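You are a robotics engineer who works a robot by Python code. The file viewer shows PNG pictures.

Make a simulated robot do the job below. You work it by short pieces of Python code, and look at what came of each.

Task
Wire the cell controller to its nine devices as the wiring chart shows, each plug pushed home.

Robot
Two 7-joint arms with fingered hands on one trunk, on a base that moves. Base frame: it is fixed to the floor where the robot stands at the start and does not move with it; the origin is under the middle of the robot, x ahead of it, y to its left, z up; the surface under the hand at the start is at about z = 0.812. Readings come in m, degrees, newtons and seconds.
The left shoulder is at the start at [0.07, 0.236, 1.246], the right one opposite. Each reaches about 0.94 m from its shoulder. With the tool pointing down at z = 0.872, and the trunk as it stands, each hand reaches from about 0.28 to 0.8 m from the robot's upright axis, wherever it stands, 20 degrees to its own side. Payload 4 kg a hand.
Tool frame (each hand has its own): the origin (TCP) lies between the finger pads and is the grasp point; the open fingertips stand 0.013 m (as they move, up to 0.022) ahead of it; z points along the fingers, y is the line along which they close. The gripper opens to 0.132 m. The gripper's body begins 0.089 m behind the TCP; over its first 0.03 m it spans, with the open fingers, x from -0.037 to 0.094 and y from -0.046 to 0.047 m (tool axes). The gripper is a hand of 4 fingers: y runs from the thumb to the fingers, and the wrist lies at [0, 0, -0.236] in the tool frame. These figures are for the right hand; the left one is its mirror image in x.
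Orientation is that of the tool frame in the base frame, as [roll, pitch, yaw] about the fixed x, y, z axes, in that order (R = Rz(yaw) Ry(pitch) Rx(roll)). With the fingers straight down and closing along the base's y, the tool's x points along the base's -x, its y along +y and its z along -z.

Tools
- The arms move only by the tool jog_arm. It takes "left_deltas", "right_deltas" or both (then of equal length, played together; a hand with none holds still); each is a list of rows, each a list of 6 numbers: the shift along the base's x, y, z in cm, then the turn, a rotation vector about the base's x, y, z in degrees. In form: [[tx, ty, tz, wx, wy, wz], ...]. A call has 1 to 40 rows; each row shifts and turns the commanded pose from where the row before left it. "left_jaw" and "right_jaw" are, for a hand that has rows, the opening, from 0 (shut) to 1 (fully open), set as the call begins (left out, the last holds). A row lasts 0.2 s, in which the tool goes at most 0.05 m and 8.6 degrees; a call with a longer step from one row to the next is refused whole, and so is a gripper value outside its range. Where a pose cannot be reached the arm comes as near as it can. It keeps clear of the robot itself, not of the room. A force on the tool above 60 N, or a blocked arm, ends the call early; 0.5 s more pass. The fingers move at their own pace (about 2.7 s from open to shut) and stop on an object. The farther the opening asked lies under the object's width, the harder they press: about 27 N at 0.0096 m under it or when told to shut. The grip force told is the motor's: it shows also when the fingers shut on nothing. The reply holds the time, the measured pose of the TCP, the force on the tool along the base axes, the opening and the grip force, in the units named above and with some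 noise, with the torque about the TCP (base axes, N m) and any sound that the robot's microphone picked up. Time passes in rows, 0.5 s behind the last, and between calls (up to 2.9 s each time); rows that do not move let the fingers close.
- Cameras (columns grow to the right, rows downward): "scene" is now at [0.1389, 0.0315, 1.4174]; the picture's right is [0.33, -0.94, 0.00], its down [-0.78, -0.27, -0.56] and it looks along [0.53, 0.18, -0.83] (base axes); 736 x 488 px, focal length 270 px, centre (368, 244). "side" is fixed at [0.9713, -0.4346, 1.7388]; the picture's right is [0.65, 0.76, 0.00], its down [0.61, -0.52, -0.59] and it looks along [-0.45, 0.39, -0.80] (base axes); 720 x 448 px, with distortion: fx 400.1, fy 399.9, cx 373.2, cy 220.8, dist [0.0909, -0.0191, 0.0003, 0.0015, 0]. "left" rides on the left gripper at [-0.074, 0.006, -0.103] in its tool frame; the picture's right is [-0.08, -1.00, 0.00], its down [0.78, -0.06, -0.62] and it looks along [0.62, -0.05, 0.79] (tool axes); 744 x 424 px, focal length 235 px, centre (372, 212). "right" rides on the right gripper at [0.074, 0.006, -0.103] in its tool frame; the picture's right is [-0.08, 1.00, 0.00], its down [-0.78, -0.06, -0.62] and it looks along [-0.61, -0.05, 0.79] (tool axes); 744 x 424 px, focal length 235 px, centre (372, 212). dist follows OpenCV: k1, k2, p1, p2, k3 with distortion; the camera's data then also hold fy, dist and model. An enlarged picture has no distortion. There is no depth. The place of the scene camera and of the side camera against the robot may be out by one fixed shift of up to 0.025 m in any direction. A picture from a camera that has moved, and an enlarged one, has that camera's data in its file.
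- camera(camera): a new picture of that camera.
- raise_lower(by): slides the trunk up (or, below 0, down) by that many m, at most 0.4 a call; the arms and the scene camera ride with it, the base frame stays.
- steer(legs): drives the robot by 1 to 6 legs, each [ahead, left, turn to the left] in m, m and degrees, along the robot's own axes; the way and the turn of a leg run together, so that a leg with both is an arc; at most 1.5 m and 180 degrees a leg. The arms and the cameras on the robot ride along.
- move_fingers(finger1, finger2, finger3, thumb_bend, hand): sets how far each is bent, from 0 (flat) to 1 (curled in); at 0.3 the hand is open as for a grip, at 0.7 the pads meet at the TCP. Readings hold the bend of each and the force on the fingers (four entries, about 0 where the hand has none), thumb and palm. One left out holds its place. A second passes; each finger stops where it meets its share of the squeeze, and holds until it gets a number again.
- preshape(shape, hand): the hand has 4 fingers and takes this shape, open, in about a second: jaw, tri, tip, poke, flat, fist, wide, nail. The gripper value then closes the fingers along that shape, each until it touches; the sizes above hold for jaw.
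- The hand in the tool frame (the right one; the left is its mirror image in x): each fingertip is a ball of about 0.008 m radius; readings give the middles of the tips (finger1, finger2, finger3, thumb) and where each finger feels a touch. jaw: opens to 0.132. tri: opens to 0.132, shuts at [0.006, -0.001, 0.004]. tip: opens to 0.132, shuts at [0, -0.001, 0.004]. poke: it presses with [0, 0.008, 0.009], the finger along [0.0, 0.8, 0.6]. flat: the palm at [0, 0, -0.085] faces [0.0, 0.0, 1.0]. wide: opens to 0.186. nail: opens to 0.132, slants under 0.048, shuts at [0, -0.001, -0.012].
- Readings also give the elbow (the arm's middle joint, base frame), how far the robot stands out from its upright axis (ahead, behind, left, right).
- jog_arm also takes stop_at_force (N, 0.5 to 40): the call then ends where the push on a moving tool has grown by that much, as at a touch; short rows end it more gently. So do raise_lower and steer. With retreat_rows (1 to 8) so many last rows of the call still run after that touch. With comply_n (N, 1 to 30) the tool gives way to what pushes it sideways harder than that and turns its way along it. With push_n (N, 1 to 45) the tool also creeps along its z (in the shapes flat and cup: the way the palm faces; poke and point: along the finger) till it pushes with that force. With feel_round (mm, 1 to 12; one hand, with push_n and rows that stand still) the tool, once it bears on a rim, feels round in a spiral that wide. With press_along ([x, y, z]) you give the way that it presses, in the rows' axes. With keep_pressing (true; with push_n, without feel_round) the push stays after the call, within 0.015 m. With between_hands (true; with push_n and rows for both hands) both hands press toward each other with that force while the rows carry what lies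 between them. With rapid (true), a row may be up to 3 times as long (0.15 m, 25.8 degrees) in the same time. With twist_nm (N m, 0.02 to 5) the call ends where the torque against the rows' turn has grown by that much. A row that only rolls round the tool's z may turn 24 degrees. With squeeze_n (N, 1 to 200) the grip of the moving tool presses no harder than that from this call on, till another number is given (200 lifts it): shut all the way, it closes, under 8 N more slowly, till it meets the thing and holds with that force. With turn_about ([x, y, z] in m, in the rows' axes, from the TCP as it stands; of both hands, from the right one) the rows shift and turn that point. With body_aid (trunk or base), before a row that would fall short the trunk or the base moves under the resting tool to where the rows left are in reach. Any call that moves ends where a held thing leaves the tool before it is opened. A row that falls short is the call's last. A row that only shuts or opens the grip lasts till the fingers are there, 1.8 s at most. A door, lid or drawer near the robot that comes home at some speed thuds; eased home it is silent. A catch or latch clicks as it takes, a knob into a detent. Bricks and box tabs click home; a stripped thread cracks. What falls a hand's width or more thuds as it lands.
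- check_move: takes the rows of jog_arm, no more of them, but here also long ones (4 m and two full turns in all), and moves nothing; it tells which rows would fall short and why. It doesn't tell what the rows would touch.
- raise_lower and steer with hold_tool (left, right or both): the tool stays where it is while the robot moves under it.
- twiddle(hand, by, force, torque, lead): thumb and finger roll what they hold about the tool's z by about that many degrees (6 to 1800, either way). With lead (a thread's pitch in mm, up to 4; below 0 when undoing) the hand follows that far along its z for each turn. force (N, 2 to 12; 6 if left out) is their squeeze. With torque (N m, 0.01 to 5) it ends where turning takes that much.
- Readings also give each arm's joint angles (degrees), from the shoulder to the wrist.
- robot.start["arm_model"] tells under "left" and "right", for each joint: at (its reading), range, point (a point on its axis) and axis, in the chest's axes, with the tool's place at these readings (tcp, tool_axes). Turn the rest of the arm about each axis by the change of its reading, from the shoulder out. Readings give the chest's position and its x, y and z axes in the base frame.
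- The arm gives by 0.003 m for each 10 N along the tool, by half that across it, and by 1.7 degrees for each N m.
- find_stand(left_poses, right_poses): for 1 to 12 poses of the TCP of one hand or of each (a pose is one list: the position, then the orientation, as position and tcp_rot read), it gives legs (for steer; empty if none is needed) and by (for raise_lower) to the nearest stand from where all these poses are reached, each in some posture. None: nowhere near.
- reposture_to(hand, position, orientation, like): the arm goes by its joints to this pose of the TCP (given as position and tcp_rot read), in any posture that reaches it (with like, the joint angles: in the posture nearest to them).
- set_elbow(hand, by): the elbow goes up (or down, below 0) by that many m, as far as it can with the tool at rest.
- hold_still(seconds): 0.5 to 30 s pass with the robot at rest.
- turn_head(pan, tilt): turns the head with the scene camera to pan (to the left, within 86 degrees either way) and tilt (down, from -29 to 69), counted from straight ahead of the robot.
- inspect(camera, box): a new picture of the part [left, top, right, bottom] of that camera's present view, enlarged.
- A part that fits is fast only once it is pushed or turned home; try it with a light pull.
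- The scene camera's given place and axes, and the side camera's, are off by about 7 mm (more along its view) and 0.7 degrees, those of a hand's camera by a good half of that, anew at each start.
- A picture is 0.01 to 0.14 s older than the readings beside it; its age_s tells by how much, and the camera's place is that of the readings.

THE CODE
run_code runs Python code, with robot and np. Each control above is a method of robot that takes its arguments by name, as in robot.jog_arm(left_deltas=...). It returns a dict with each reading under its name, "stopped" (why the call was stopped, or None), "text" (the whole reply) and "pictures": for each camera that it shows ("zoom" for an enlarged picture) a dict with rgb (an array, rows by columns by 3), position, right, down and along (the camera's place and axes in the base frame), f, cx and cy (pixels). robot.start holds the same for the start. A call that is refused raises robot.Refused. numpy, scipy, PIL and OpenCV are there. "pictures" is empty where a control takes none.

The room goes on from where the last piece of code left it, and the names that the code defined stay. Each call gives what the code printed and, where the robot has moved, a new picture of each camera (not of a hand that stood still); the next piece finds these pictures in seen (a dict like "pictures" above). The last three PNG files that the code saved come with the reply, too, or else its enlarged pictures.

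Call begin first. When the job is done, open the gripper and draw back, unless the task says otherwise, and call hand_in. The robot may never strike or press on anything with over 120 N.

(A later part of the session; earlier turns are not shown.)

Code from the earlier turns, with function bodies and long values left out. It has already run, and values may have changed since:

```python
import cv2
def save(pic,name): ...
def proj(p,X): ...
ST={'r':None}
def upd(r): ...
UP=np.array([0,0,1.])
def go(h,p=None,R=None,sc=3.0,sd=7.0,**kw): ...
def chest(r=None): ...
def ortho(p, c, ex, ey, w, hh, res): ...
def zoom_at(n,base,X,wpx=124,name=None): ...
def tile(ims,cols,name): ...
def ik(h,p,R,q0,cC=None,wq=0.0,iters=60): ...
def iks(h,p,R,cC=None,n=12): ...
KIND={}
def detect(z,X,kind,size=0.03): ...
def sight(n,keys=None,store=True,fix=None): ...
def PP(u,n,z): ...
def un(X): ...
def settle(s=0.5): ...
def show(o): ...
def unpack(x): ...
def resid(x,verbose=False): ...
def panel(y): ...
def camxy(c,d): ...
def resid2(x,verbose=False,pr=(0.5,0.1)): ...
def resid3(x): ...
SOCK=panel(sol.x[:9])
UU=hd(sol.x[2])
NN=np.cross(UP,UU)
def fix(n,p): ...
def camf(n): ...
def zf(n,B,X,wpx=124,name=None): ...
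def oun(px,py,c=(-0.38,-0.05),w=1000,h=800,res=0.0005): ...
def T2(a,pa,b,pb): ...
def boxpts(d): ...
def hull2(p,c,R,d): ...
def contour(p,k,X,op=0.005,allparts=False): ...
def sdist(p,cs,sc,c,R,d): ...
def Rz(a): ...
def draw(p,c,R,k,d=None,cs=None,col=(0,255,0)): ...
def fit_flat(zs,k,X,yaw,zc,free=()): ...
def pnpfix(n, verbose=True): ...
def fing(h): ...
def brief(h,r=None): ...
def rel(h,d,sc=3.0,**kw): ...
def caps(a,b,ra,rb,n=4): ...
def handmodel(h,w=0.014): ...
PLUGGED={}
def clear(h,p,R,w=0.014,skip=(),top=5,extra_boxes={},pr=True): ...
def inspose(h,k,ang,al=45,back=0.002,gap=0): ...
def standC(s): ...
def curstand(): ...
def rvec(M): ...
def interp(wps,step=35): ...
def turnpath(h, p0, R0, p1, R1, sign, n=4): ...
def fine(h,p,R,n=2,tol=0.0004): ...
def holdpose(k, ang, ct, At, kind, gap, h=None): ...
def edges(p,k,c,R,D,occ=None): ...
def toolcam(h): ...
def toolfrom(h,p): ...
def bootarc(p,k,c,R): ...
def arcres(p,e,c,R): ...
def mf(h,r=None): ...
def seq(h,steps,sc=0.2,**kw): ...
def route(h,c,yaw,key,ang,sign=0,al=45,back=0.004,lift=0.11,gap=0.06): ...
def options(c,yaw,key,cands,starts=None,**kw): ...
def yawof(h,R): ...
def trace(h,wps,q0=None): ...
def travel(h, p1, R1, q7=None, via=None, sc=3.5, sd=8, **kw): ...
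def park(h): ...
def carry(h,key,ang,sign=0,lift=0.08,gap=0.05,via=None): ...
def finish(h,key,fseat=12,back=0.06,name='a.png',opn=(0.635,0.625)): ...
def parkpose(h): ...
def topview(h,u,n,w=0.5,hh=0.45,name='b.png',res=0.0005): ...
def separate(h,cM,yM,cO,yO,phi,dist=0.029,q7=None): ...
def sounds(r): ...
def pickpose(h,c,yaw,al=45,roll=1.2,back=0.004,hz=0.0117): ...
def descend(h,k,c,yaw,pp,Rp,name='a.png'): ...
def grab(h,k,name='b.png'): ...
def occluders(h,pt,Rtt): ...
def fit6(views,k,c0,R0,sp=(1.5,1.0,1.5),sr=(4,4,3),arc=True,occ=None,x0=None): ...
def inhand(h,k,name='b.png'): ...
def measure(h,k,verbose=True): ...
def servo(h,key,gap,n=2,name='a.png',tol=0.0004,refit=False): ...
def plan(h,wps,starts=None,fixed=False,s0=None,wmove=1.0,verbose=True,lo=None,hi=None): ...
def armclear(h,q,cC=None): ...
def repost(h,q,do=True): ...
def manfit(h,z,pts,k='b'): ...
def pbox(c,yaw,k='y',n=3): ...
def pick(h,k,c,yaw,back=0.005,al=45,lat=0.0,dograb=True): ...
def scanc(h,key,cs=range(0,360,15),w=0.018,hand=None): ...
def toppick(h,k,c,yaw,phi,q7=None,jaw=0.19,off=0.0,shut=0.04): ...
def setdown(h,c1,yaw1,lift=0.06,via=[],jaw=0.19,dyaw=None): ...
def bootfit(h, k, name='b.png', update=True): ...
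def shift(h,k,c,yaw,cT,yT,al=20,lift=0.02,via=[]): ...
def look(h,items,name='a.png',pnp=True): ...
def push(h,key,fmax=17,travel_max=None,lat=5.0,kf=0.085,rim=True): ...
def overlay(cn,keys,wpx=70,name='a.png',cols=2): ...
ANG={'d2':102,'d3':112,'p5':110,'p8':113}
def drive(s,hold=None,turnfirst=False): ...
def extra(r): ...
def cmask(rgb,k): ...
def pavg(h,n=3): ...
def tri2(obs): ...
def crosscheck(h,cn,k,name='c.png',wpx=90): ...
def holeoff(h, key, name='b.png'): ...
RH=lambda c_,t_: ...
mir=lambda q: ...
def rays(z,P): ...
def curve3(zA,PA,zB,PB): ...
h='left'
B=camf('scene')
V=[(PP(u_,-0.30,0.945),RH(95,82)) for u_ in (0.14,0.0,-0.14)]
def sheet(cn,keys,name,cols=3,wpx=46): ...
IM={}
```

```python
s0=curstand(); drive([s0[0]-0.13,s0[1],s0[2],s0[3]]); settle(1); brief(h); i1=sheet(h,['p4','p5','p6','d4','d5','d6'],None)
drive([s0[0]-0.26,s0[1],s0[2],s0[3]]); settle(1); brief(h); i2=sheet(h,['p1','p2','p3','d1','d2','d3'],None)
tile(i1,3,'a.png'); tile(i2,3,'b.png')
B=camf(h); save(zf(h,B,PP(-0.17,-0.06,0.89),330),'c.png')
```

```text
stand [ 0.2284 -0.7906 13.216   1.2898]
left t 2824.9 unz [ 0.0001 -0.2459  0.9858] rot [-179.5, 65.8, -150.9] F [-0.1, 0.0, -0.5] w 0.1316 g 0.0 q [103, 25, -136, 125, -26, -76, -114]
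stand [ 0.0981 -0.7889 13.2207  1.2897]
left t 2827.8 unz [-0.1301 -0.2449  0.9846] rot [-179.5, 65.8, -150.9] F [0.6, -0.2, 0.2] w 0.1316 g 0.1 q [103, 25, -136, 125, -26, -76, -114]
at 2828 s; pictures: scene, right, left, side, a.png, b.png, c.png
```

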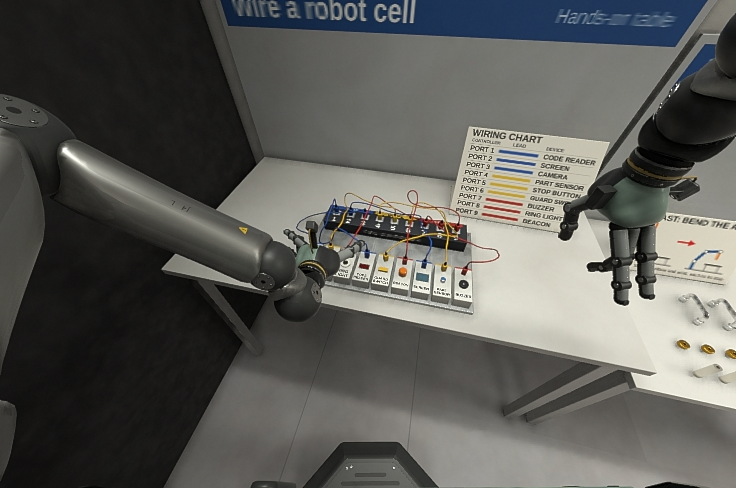

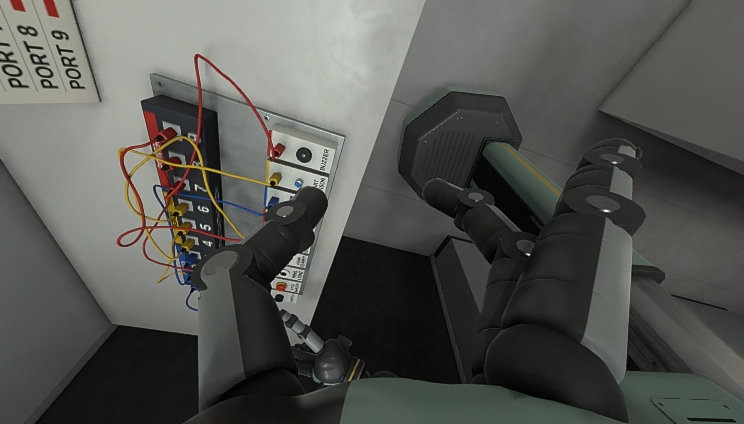

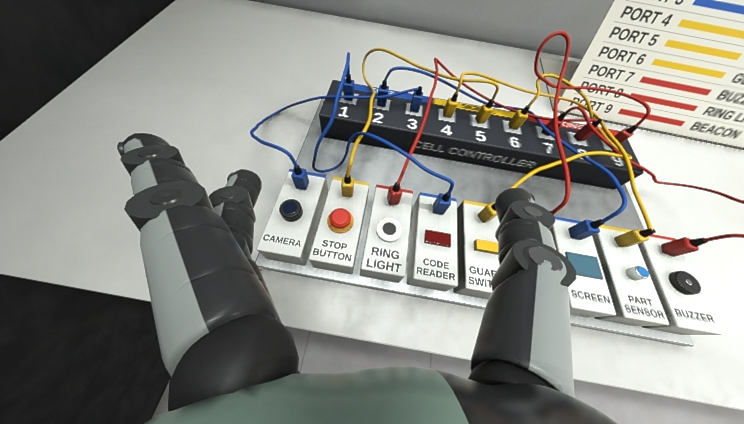

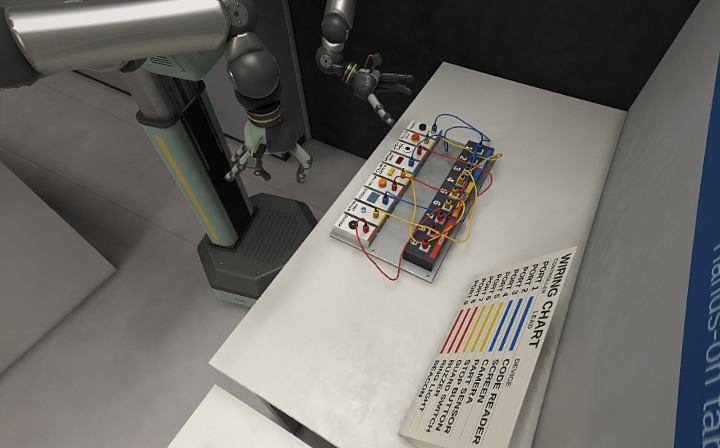

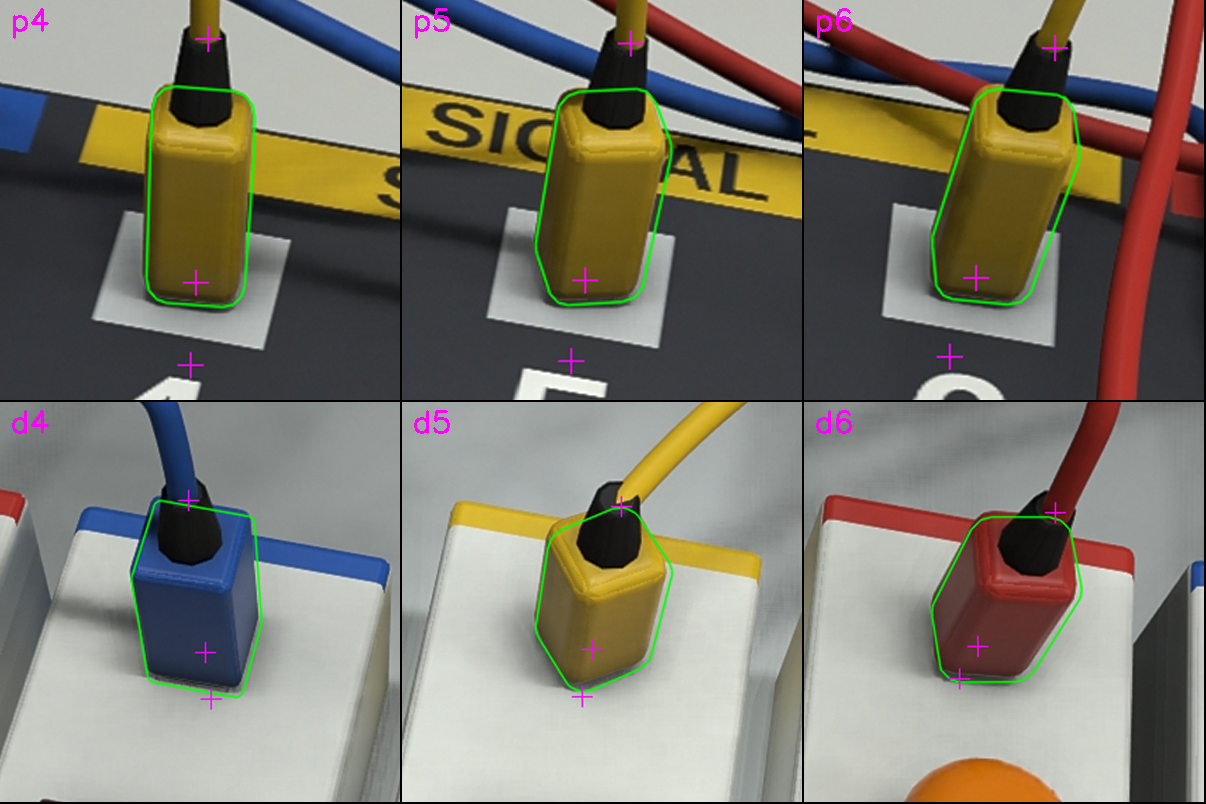

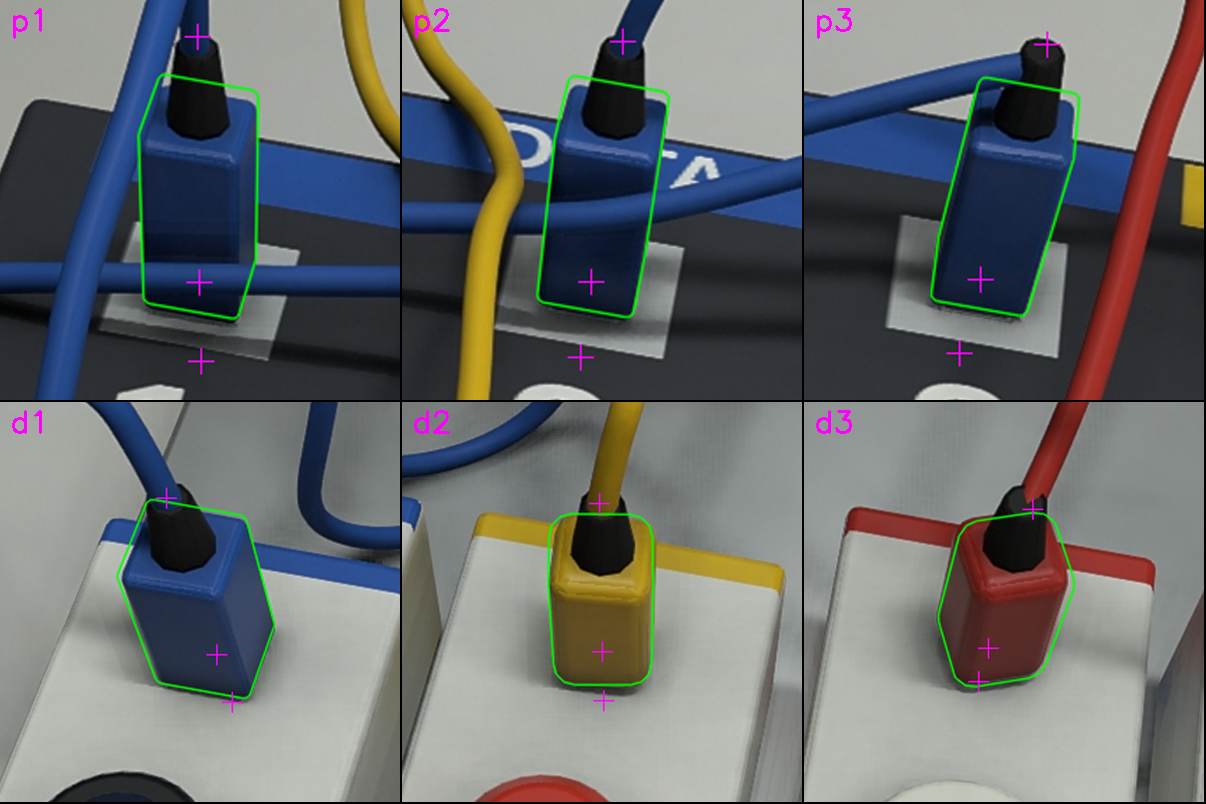

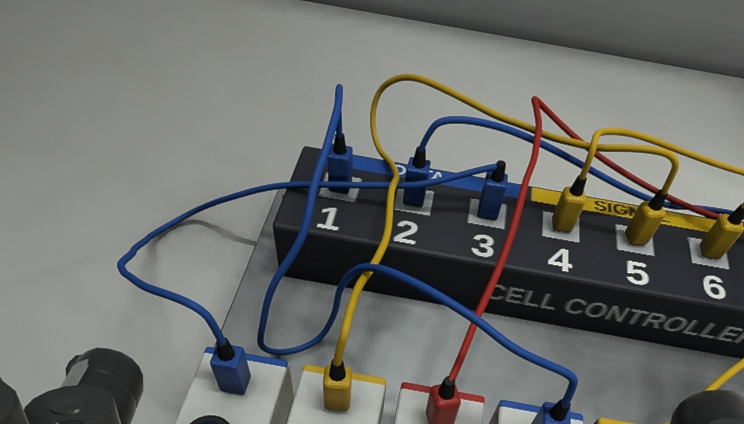

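```python
r=upd(robot.raise_lower(by=0.12)); extra(r)
r=go('left',PP(-0.22,-0.36,1.16),RH(140,25),sc=2.5,sd=6); brief('left')
for hh in ('left','right'): r=upd(robot.preshape(shape='jaw',hand=hh))
settle(3); brief('left'); brief('right'); print('heard' in ST['r']['text'])
B=camf('scene'); save(zf('scene',B,PP(0.0,-0.07,0.88),230),'b.png')
B=camf('side'); save(zf('side',B,PP(0.0,-0.07,0.88),260),'c.png')
```

```text
left t 2833.4 unz [-0.2207 -0.3602  1.1594] rot [179.9, 24.7, -108.7] F [0.6, 0.1, 0.1] w 0.1316 g 0.0 q [126, 28, -124, 127, -75, -4, -51]
left t 2838.3 unz [-0.2198 -0.3598  1.1594] rot [180.0, 24.8, -108.6] F [-0.2, 0.8, -0.2] w 0.131 g 0.1 q [126, 28, -124, 127, -75, -4, -51]
right t 2838.3 unz [ 0.3504 -0.2801  1.2413] rot [-179.8, -0.1, -45.5] F [-0.6, -0.2, -1.1] w 0.1313 g 0.1 q [147, 59, -135, 118, -84, 26, -51]
False
at 2838 s; pictures: scene, right, left, side, b.png, c.png
```

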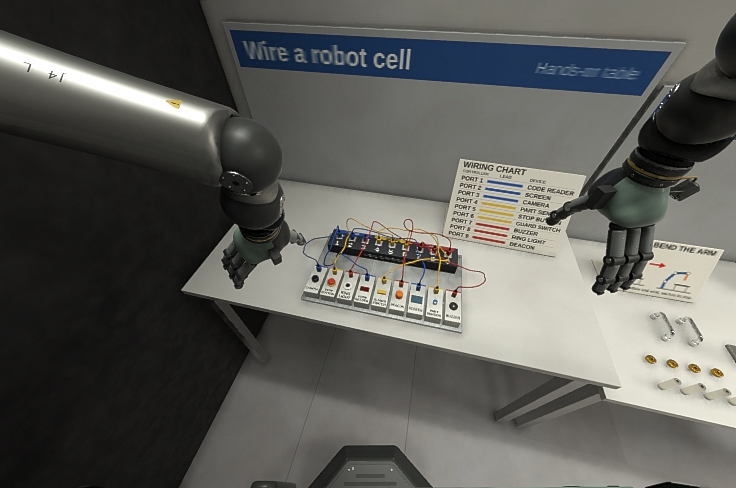

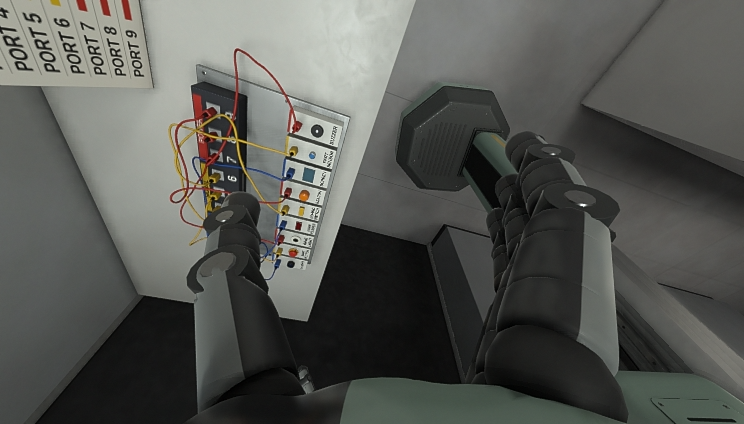

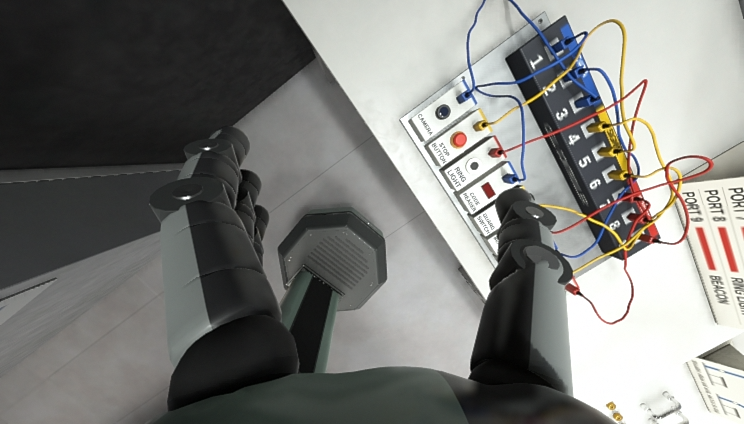

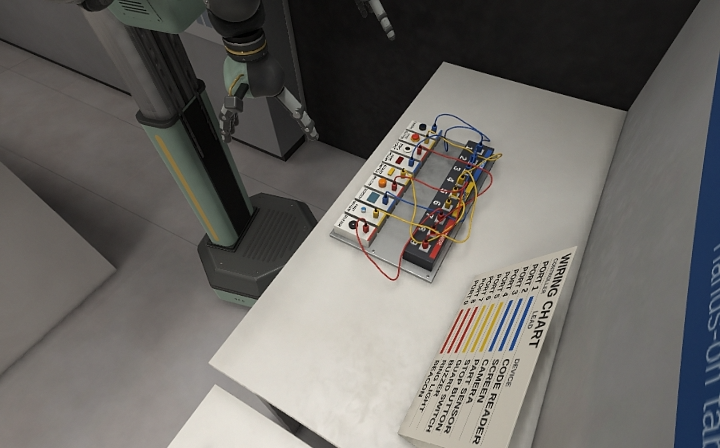

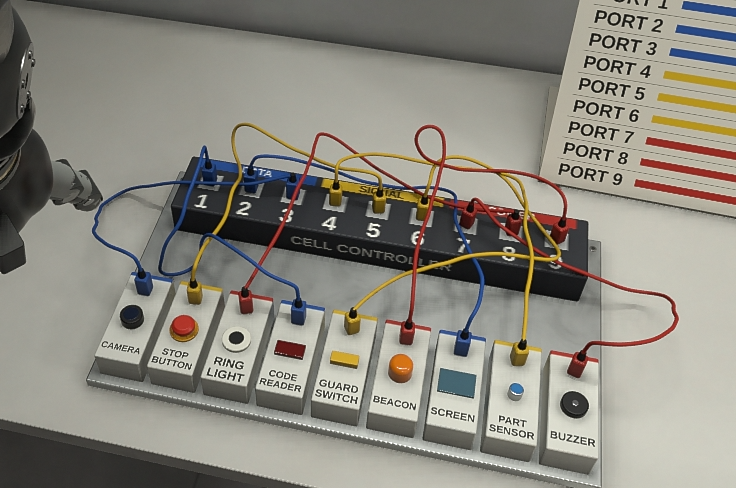

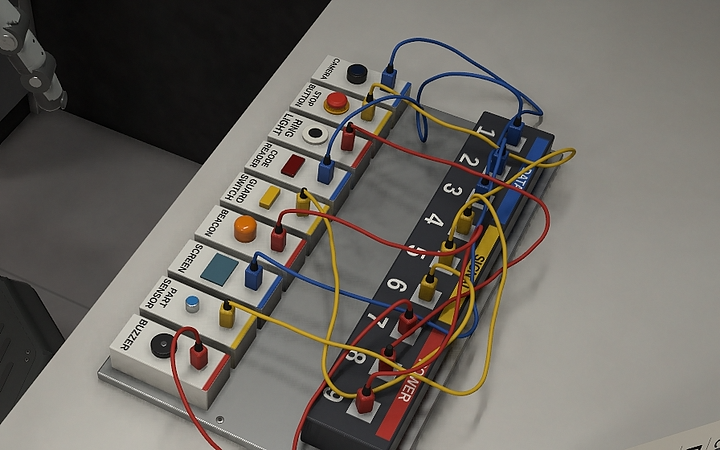

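Request:
hand_in()

```text
Handed in.
```

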